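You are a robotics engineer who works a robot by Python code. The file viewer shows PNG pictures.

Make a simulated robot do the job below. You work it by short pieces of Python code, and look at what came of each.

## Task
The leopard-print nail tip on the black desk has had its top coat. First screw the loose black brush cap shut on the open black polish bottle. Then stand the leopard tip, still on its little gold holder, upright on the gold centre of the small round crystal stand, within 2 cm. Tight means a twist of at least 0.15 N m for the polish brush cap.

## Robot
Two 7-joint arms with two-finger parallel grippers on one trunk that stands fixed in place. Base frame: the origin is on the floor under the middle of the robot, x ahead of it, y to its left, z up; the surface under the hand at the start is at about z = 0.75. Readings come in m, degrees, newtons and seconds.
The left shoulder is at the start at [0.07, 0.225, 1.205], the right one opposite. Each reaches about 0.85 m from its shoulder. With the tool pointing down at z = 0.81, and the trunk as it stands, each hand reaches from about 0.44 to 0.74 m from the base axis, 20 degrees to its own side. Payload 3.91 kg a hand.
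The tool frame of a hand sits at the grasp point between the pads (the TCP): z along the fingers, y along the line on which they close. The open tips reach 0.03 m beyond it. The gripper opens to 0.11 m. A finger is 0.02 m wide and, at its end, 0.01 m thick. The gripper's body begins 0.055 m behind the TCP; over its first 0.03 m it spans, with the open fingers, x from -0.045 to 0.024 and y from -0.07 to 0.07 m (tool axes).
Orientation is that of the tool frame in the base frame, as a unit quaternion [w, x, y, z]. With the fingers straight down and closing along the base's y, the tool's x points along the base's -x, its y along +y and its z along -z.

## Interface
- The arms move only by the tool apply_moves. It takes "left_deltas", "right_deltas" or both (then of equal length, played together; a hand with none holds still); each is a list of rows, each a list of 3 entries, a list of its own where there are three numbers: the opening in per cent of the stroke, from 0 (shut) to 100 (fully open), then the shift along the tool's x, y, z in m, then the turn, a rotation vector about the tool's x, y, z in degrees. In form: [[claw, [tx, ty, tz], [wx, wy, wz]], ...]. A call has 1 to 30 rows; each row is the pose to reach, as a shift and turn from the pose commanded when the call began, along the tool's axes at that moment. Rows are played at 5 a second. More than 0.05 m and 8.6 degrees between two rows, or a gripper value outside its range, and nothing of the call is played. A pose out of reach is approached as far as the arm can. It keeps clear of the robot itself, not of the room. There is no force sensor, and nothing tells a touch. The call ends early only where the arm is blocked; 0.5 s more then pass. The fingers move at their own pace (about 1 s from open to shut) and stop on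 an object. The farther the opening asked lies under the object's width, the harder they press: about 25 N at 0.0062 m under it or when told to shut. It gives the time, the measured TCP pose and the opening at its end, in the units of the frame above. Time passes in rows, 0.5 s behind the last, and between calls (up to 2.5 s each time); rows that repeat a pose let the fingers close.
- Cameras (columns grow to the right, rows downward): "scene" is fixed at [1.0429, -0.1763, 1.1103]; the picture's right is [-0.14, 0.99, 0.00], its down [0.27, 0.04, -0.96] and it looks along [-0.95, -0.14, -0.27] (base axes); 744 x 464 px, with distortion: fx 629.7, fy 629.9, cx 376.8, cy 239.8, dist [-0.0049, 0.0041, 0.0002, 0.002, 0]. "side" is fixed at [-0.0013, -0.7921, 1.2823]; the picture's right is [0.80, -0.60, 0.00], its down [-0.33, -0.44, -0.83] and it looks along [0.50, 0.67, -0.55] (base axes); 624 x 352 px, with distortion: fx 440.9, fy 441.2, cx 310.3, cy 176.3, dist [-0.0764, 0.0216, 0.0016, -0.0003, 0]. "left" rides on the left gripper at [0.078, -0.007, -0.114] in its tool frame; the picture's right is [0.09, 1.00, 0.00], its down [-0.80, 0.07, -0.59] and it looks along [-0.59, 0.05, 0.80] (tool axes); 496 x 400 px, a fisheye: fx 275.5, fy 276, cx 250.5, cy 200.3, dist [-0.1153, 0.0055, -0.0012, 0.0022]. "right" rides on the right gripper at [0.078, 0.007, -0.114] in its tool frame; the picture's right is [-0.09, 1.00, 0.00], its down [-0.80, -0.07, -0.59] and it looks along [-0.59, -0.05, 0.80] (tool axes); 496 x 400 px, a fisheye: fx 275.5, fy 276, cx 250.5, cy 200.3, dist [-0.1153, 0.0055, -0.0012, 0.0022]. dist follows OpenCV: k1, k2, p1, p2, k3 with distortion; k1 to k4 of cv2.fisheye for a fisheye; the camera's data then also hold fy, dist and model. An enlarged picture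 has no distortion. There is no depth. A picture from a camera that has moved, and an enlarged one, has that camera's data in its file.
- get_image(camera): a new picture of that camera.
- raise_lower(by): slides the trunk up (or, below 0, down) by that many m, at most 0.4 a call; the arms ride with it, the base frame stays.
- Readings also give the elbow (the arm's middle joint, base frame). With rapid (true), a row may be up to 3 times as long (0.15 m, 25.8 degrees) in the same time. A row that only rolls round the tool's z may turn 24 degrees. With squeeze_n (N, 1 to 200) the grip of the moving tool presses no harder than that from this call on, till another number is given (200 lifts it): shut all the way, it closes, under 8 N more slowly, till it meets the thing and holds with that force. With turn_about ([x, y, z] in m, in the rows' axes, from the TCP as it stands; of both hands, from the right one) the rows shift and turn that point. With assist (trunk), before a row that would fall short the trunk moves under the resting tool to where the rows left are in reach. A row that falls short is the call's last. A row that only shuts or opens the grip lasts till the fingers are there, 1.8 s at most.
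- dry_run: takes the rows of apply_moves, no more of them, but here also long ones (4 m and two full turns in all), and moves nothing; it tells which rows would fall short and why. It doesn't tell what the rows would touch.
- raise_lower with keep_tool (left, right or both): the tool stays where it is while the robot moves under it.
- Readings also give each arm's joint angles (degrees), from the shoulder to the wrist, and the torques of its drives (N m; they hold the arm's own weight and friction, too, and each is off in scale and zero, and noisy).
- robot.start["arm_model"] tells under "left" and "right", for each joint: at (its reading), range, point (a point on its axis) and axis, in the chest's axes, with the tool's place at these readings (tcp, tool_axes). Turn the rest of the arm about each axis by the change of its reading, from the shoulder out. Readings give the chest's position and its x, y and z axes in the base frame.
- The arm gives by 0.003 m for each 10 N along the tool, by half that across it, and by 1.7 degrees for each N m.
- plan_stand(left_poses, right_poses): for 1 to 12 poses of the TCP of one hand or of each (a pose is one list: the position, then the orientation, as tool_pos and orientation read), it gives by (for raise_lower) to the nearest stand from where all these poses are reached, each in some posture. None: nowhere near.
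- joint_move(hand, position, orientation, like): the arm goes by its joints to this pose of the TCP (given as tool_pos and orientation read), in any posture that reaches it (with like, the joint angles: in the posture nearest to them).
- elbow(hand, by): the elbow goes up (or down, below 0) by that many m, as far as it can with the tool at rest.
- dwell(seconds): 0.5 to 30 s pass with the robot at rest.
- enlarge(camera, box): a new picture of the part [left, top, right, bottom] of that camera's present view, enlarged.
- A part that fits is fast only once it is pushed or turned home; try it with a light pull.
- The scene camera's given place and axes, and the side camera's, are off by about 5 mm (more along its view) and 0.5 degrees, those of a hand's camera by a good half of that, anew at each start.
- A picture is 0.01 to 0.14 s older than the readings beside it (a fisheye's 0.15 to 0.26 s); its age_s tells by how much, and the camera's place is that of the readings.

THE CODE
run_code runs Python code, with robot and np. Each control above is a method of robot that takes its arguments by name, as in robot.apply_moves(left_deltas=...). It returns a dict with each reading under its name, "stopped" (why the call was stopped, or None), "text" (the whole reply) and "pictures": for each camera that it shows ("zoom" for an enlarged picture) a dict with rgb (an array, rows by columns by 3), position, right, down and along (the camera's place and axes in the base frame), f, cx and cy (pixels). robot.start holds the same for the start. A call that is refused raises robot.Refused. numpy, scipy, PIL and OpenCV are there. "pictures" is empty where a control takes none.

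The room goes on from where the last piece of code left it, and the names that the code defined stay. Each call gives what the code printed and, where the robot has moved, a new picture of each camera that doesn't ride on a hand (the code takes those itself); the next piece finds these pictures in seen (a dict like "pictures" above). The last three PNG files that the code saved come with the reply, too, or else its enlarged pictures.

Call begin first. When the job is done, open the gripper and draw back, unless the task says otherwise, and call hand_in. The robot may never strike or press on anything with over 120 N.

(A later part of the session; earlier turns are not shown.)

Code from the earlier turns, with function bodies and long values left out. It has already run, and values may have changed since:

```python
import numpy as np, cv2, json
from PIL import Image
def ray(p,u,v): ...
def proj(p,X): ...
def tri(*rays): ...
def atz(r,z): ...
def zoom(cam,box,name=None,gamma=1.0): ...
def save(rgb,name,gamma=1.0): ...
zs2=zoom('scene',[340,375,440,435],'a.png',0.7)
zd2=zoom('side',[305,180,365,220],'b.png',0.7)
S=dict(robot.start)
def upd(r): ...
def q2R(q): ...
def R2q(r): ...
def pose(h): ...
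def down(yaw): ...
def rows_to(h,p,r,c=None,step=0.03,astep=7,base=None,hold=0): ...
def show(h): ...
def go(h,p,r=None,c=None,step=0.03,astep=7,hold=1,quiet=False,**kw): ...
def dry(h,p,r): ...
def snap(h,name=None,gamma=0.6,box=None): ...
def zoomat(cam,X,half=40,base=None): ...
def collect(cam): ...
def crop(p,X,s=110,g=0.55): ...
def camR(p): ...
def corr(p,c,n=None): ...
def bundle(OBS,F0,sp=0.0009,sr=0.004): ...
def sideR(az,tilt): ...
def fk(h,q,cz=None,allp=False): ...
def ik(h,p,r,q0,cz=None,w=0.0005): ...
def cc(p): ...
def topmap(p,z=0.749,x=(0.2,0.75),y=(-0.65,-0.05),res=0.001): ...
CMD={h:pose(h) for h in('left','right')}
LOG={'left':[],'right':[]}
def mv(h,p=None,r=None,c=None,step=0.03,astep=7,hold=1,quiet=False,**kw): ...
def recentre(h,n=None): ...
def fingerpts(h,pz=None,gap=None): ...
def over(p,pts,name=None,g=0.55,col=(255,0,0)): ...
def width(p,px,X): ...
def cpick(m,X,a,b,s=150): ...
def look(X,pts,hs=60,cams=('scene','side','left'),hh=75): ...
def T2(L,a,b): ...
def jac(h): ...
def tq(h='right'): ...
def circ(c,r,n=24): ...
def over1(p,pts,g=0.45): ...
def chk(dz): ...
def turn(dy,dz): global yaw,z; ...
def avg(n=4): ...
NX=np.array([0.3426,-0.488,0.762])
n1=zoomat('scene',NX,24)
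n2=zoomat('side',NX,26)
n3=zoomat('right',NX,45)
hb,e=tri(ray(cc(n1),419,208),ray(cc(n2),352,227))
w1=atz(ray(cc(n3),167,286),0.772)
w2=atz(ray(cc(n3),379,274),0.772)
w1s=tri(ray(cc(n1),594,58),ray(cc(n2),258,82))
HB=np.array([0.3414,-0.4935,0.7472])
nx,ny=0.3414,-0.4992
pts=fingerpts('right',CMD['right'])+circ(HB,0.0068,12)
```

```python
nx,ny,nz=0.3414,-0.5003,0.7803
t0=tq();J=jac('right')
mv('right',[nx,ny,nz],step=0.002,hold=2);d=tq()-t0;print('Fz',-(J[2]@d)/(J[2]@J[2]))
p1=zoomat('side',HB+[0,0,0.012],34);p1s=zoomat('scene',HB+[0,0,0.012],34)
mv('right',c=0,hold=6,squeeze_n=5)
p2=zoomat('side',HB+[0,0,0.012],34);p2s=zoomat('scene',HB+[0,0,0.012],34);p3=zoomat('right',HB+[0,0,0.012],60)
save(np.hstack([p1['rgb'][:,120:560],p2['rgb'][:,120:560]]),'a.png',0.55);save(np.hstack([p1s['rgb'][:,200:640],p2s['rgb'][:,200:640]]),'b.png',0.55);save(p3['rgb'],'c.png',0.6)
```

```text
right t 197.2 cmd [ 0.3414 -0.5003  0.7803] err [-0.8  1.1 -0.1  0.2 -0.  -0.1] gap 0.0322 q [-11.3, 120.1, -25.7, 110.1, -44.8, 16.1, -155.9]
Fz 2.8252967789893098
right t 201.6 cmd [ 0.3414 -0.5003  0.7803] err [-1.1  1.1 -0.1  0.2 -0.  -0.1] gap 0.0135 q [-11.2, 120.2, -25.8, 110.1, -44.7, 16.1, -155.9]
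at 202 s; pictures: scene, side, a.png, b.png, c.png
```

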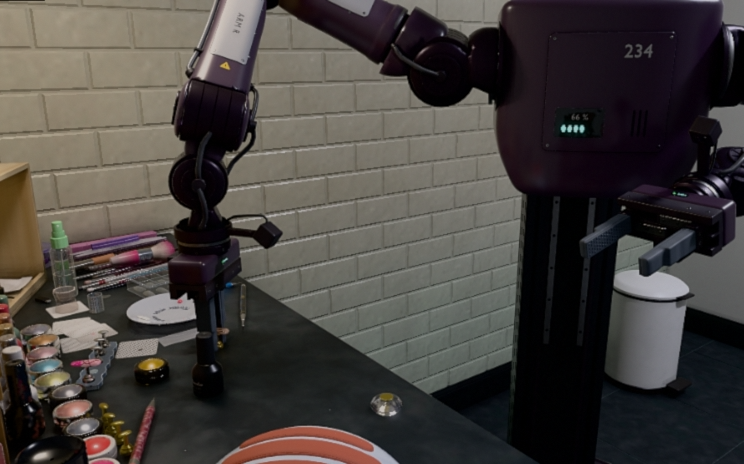

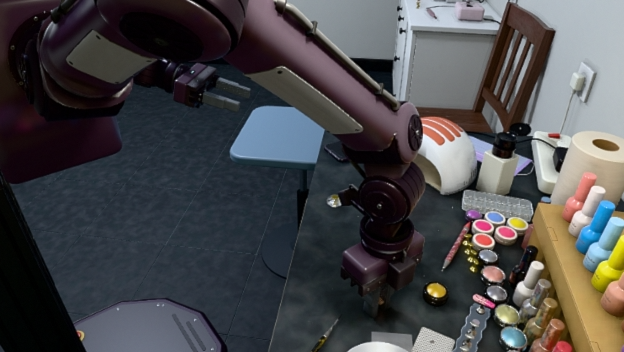

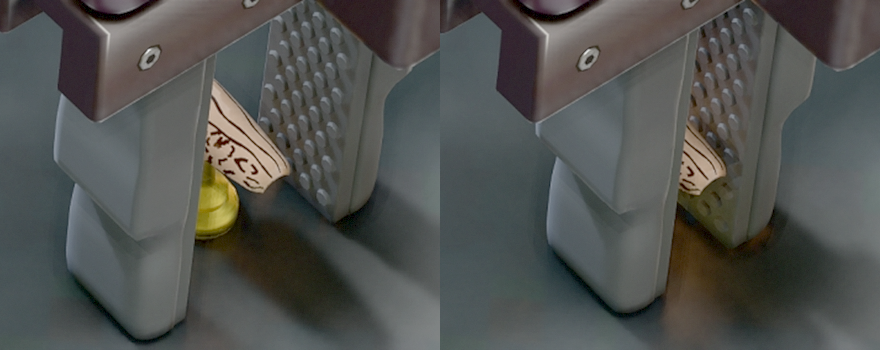

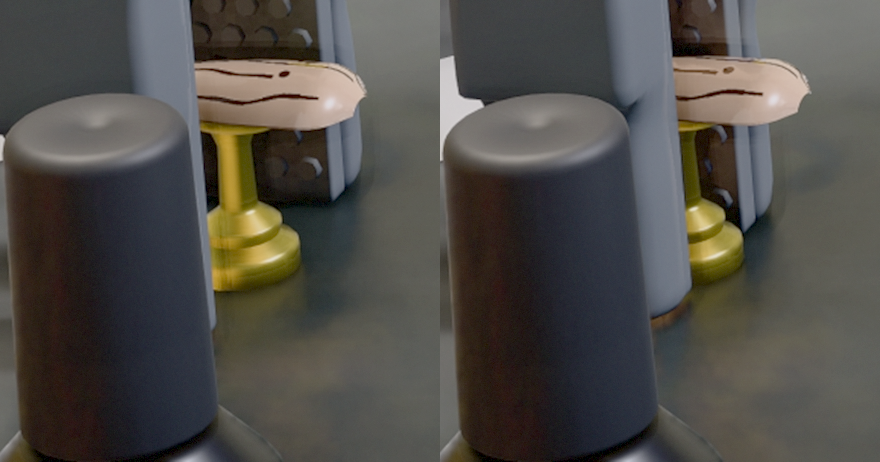

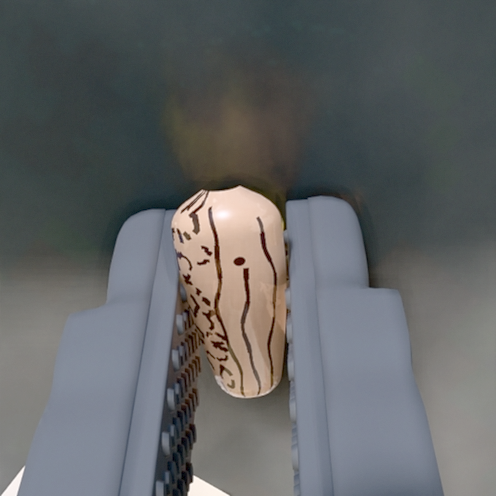

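```python
zs2['cam']='scene';zd2['cam']='side'
GC,e=tri(ray(cc(zs2),346,167),ray(cc(zd2),311,147));print(GC,e)
mv('right',[nx,ny,nz+0.008],step=0.002)
mv('right',[nx,ny,0.83],step=0.01)
print('gap',S['right_finger_gap'])
q=zoomat('scene',HB+[0,0,0.062],34);save(q['rgb'],'d.png',0.55)
D=GC-np.array([0.3406,-0.4935,0.7472]);TG=np.array([nx,ny,nz])+D;print(TG)
dry('right',TG,down(268.6))
```

```text
[ 0.4592 -0.256   0.7628] [0.0, 0.0]
right t 202.9 cmd [ 0.3414 -0.5003  0.7883] err [ 2.   0.9 -0.8  0.2 -0.1 -0.1] gap 0.0135 q [-10.2, 121.0, -25.8, 110.5, -45.3, 17.1, -155.7]
right t 204.3 cmd [ 0.3414 -0.5003  0.83  ] err [ 0.2  1.  -0.2  0.2 -0.1 -0.1] gap 0.0135 q [-3.9, 126.0, -27.8, 112.6, -47.2, 22.1, -155.3]
gap 0.0135
[ 0.46   -0.2628  0.7959]
every row is in reach
at 204 s; pictures: scene, side, d.png
```

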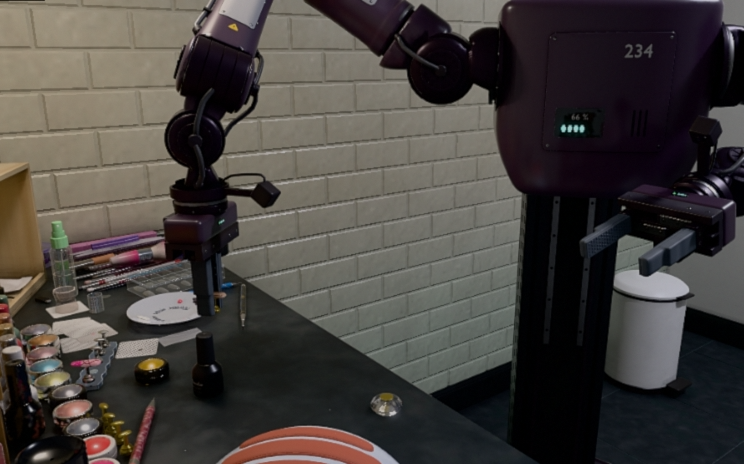

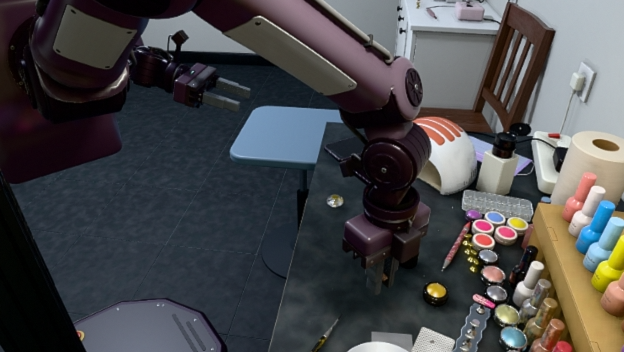

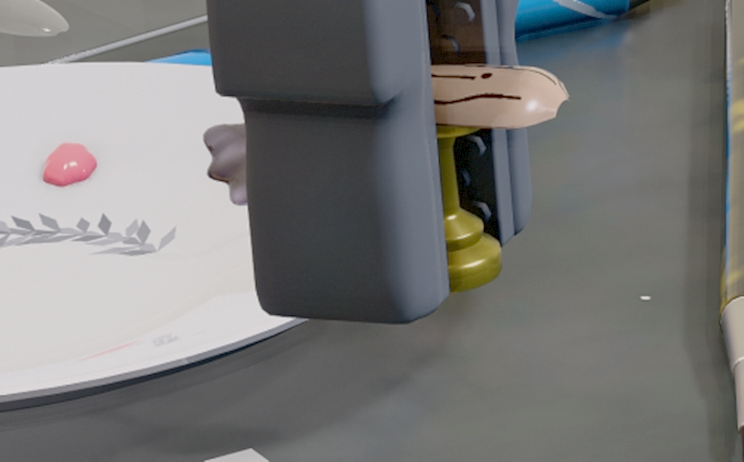

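```python
mv('right',[0.37,-0.40,0.835],step=0.015)
mv('right',[TG[0],TG[1],0.83],step=0.015)
mv('right',TG+[0,0,0.008],step=0.006,hold=2)
pts=circ(GC+[0,0,0.008],0.0068,12)+circ(GC,0.0072,24)
L=look(GC+[0,0,0.010],pts,34,cams=('scene','side','left'),hh=35)
```

```text
right t 206.0 cmd [ 0.37  -0.4    0.835] err [1.1 0.6 0.1 0.1 0.1 0.1] gap 0.0135 q [-15.0, 126.2, -6.3, 120.8, -51.7, 18.3, -138.5]
right t 208.7 cmd [ 0.46   -0.2628  0.83  ] err [1.2 1.3 0.6 0.2 0.2 0.1] gap 0.0135 q [-48.1, 138.3, 33.5, 110.7, -55.7, 19.4, -118.9]
right t 210.2 cmd [ 0.46   -0.2628  0.8039] err [0.1 0.  0.  0.2 0.2 0.1] gap 0.0135 q [-51.6, 138.9, 32.5, 109.8, -52.8, 16.8, -118.8]
at 210 s; pictures: scene, side, a.png, b.png, c.png
```

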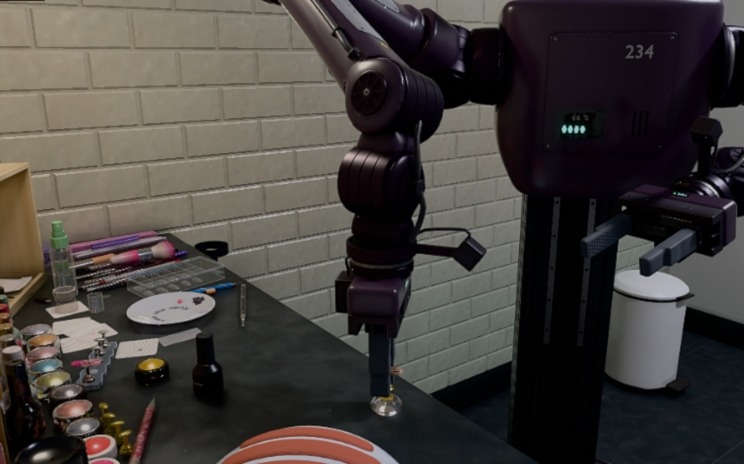

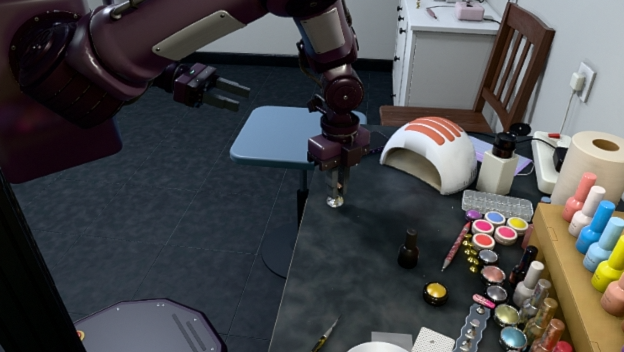

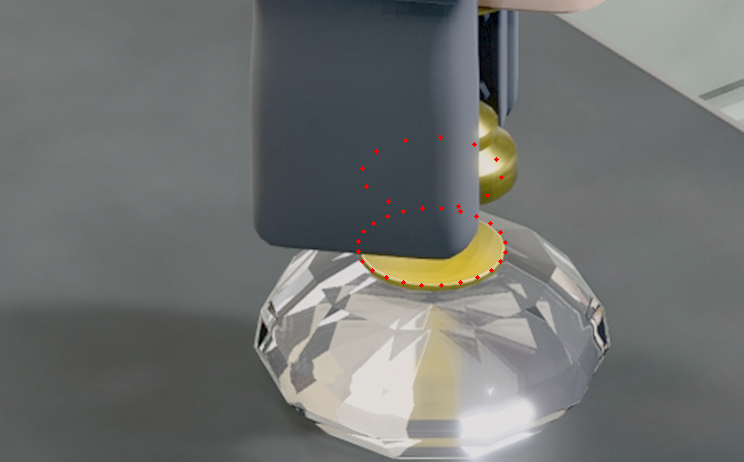

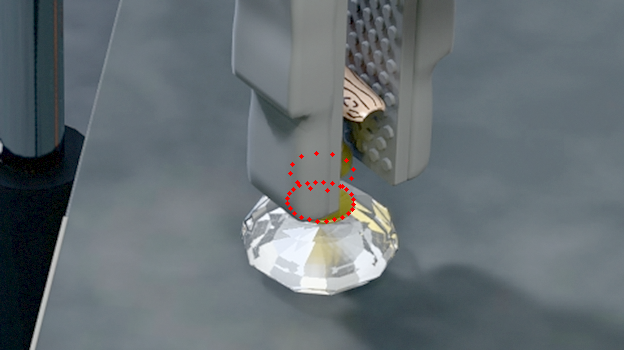

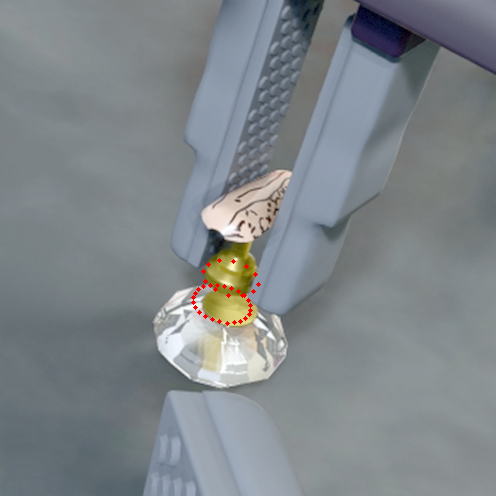

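```python
TG2=TG+[-0.0007,-0.0015,0]
mv('right',TG2+[0,0,0.003],step=0.002,hold=2)
Xs=GC+[0,0,0.006]
a=zoomat('scene',Xs,26);b=zoomat('side',Xs,20);c=zoomat('left',Xs,16)
pts=circ(GC+[0,0,0.003],0.0068,16)
Image.fromarray(over1(a,pts,0.7)).save('a.png');Image.fromarray(over1(b,pts,0.7)).save('b.png');save(c['rgb'],'c.png',0.9)
print(proj(cc(c),[GC,GC+[0.001,0,0],GC+[0,0.001,0],GC+[0,0,0.001]]))
```

```text
right t 211.6 cmd [ 0.4593 -0.2643  0.7989] err [ 0.2  1.  -0.5  0.2  0.2  0.1] gap 0.0135 q [-52.3, 138.9, 32.2, 109.6, -52.3, 16.3, -118.9]
[[238.25   275.7799]
 [234.5912 273.5388]
 [235.6843 277.6999]
 [239.468  272.222 ]]
at 212 s; pictures: scene, side, a.png, b.png, c.png
```

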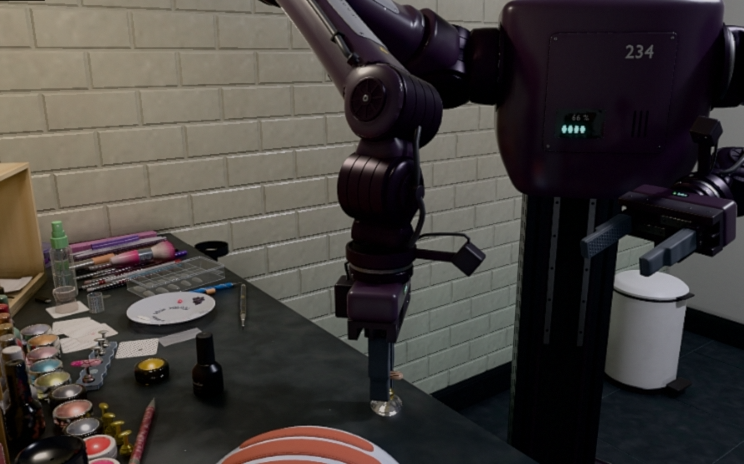

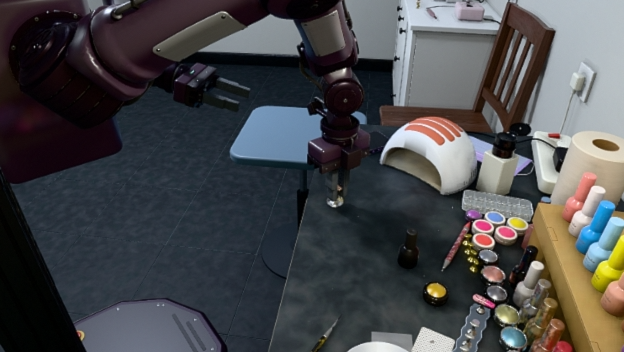

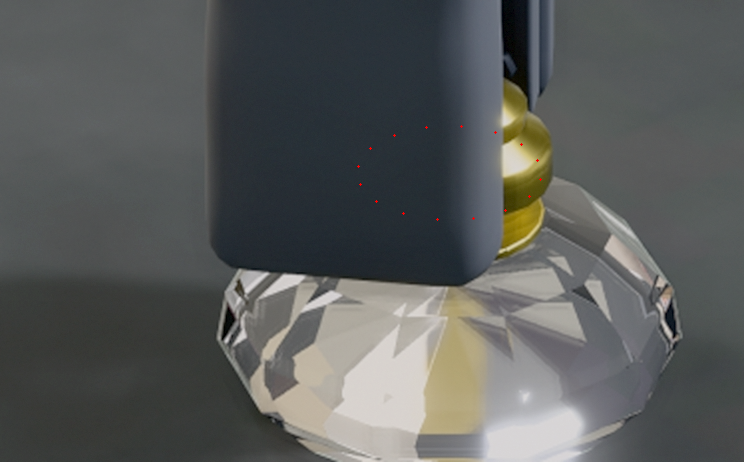

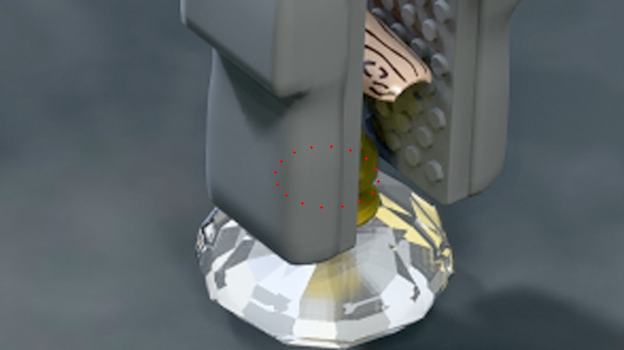

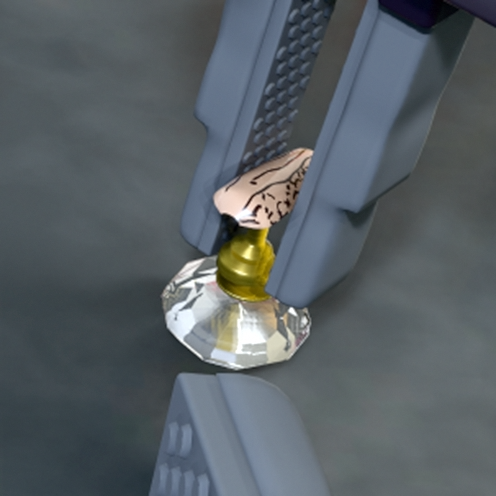

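```python
TG3=TG2+[-0.0004,-0.0007,0]
mv('right',TG3+[0,0,0.0015],step=0.001,hold=2);t0=tq();J=jac('right')
a0=zoomat('scene',Xs,26)
mv('right',TG3+[0,0,0.0],step=0.001,hold=2);d=tq()-t0;print('Fz',-(J[2]@d)/(J[2]@J[2]))
a=zoomat('scene',Xs,26);c=zoomat('left',Xs,16)
pts=circ(GC,0.0068,16)
Image.fromarray(np.hstack([over1(a0,pts,0.7)[:,300:],over1(a,pts,0.7)[:,300:]])).save('a.png');save(c['rgb'],'c.png',0.9)
```

```text
right t 212.4 cmd [ 0.4589 -0.265   0.7974] err [0.1 0.9 0.2 0.2 0.2 0.1] gap 0.0135 q [-52.4, 138.8, 32.1, 109.6, -52.2, 16.2, -119.0]
right t 213.3 cmd [ 0.4589 -0.265   0.7959] err [0.1 0.9 0.3 0.2 0.2 0.1] gap 0.0135 q [-52.6, 138.9, 32.1, 109.6, -52.0, 16.0, -118.9]
Fz -0.5756914886480239
at 213 s; pictures: scene, side, a.png, c.png
```

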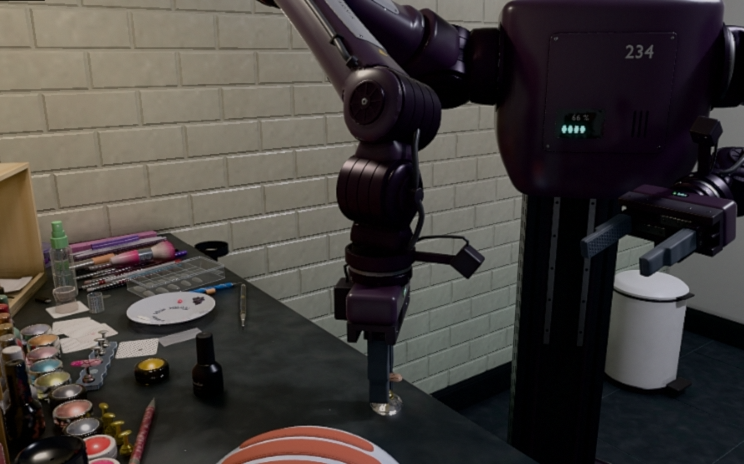

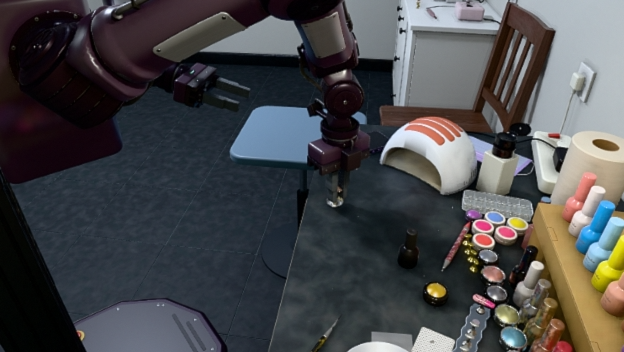

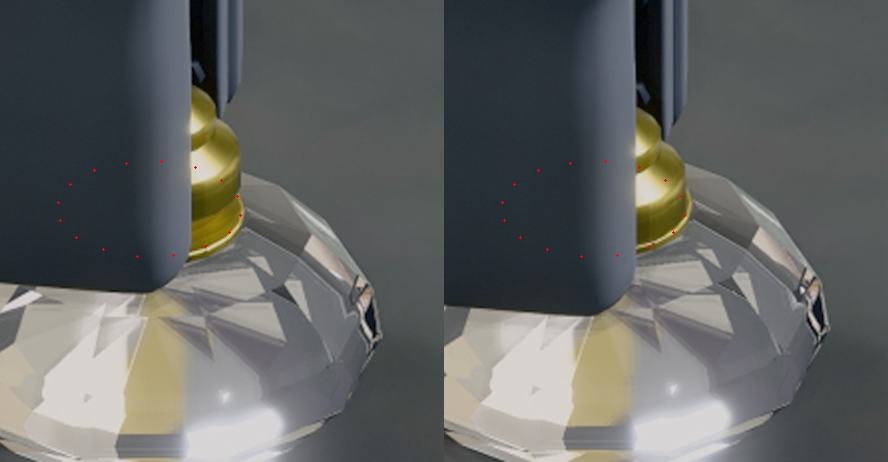

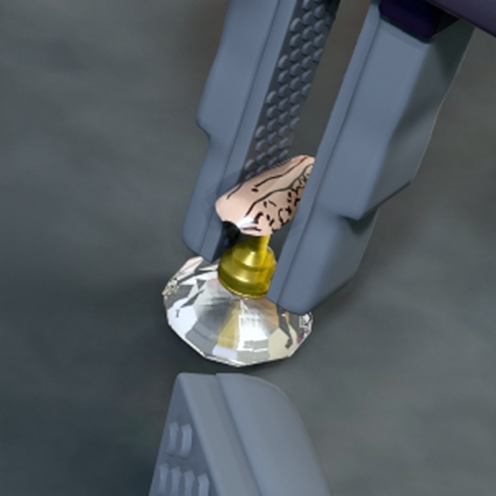

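```python
mv('right',c=17,hold=3)
mv('right',c=28,hold=3)
a=zoomat('scene',Xs+[0,0,0.005],34);c=zoomat('left',Xs,16);b=zoomat('side',Xs,28)
save(a['rgb'],'a.png',0.7);save(b['rgb'],'b.png',0.7);save(c['rgb'],'c.png',0.9)
```

```text
right t 214.7 cmd [ 0.4589 -0.265   0.7959] err [0.1 0.5 0.5 0.2 0.2 0.1] gap 0.0185 q [-52.6, 138.8, 32.0, 109.5, -52.0, 16.1, -119.0]
right t 216.1 cmd [ 0.4589 -0.265   0.7959] err [ 0.8  0.5  0.6  0.3  0.3 -0.1] gap 0.0305 q [-52.5, 138.8, 32.0, 109.5, -52.1, 16.2, -119.1]
at 216 s; pictures: scene, side, a.png, b.png, c.png
```

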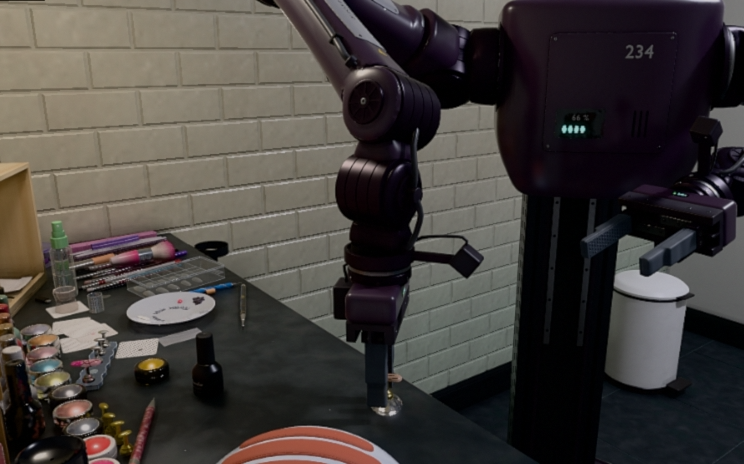

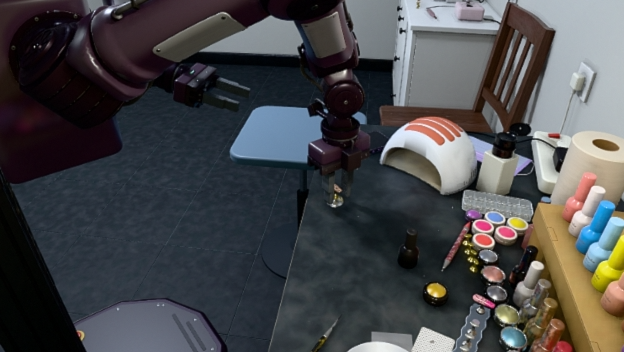

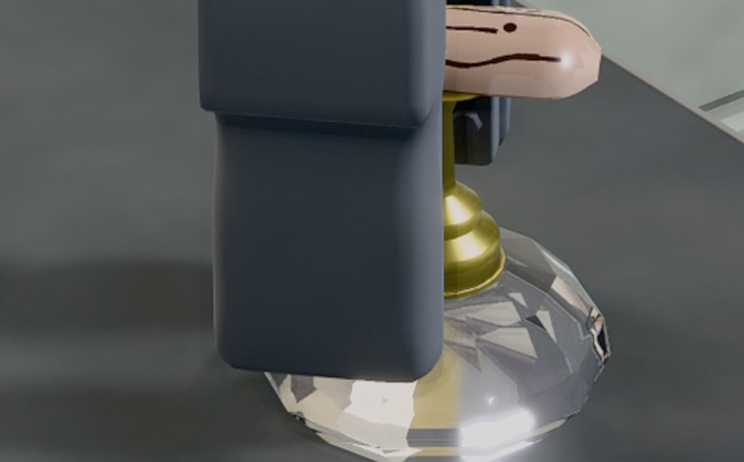

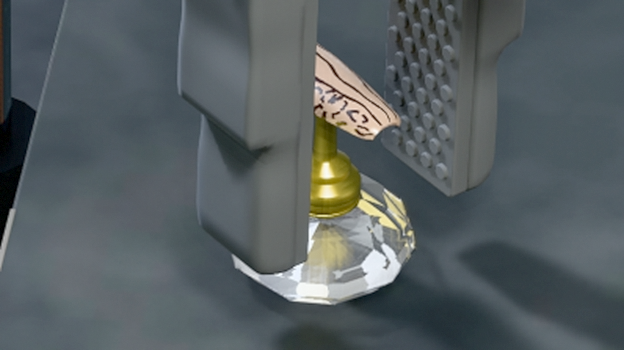

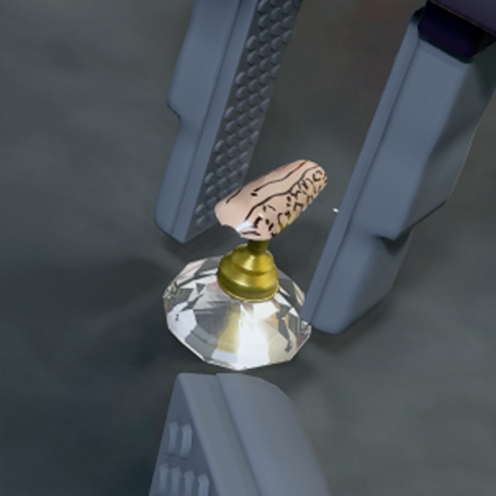

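```python
mv('right',TG3+[0,0,0.045],step=0.006)
mv('right',[TG3[0],TG3[1],0.93],step=0.02)
mv('right',[0.42,-0.38,1.0],down(220),c=100,step=0.025)
mv('left',c=100,hold=2)
upd(robot.dwell(seconds=5))
a=zoom('scene',[150,300,440,440]);b=zoomat('side',Xs+[0,0,0.005],26);a2=zoomat('scene',Xs+[0,0,0.005],40)
save(a['rgb'],'a.png',0.6)
save(np.hstack([a2['rgb'][:350,180:640],b['rgb'][:350,100:520]]),'b.png',0.7)
now={k:snap(k)['rgb'] for k in('scene','side')}
s0=robot.start['pictures']
save(np.vstack([np.hstack([s0['scene']['rgb'][210:,:450],now['scene']['rgb'][210:,:450]]),np.hstack([s0['side']['rgb'][100:,174:],now['side']['rgb'][100:,174:]])]),'c.png',0.7)
```

```text
right t 218.0 cmd [ 0.4589 -0.265   0.8409] err [ 1.3  0.9  2.3  0.3  0.2 -0.1] gap 0.0305 q [-46.4, 137.4, 33.8, 111.0, -57.3, 20.7, -119.7]
right t 219.5 cmd [ 0.4589 -0.265   0.93  ] err [ 1.4  0.  -0.3  0.3  0.3 -0.1] gap 0.0305 q [-34.5, 138.4, 35.0, 110.6, -64.9, 31.7, -122.0]
right t 221.6 cmd [ 0.42 -0.38  1.  ] err [ 1.9  0.5  0.6  0.4  0.  -0. ] gap 0.1101 q [-10.2, 133.8, 13.9, 108.6, -73.0, 40.2, -95.6]
left t 222.9 cmd [ 0.3769 -0.0106  0.9157] err [ 0.3  0.5 -0.5  0.2 -0.1 -0.1] gap 0.1096 q [103.5, 44.4, -146.3, 144.2, 43.1, -38.6, -115.5]
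Traceback (most recent call last):
  File "code49", line 12, in <module>
    save(np.vstack([np.hstack([s0['scene']['rgb'][210:,:450],now['scene']['rgb'][210:,:450]]),np.hstack([s0['side']['rgb'][100:,174:],now['side']['rgb'][100:,174:]])]),'c.png',0.7)
                                                             ~~~~~~~~~~~~^^^^^^^
IndexError: only integers, slices (`:`), ellipsis (`...`), numpy.newaxis (`None`) and integer or boolean arrays are valid indices
at 228 s; pictures: scene, side, a.png, b.png
```

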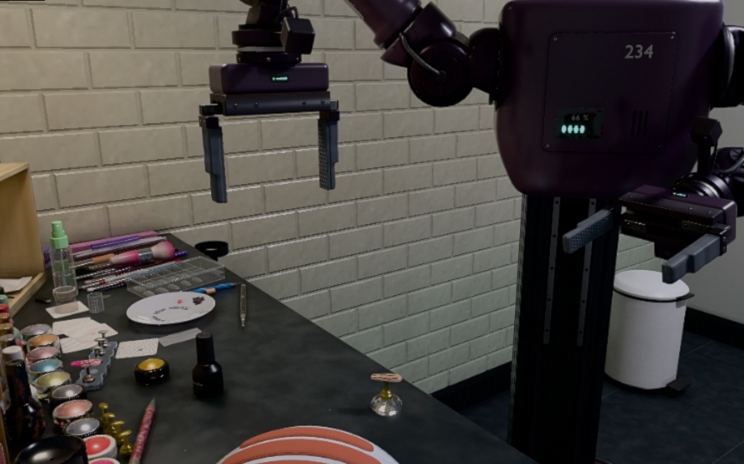

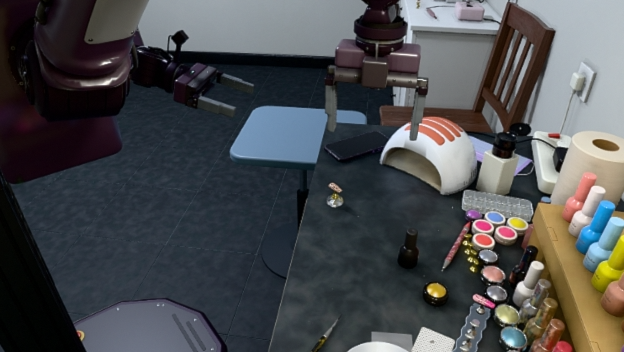

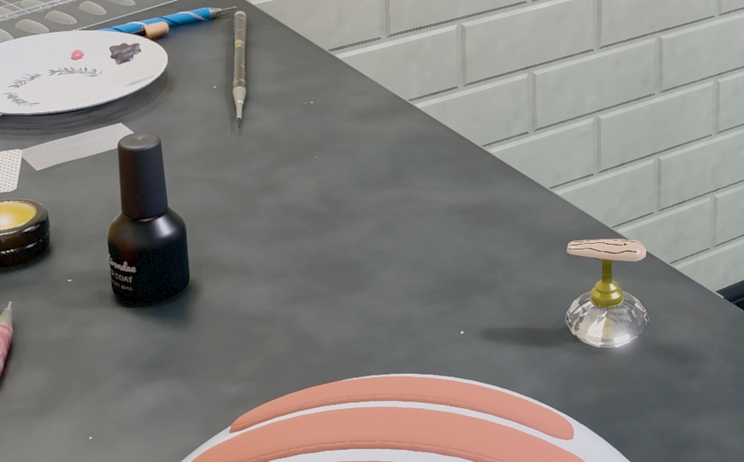

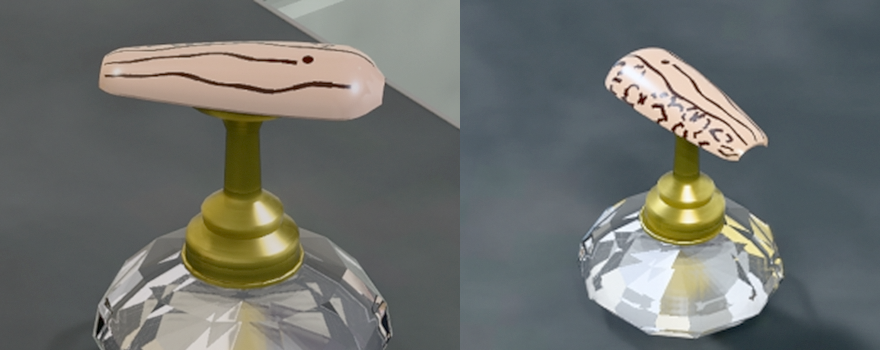

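```python
save(np.vstack([np.hstack([s0['scene']['rgb'][210:,:450],now['scene'][210:,:450]]),np.hstack([s0['side']['rgb'][100:,174:],now['side'][100:,174:]])]),'c.png',0.7)
```

```text
at 228 s; pictures: c.png
```

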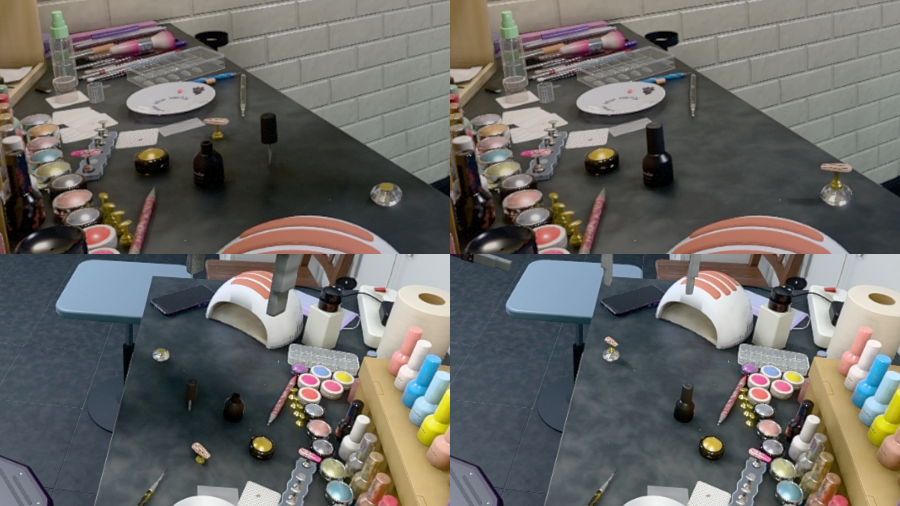

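Request:
hand_in()

```text
Handed in.
```

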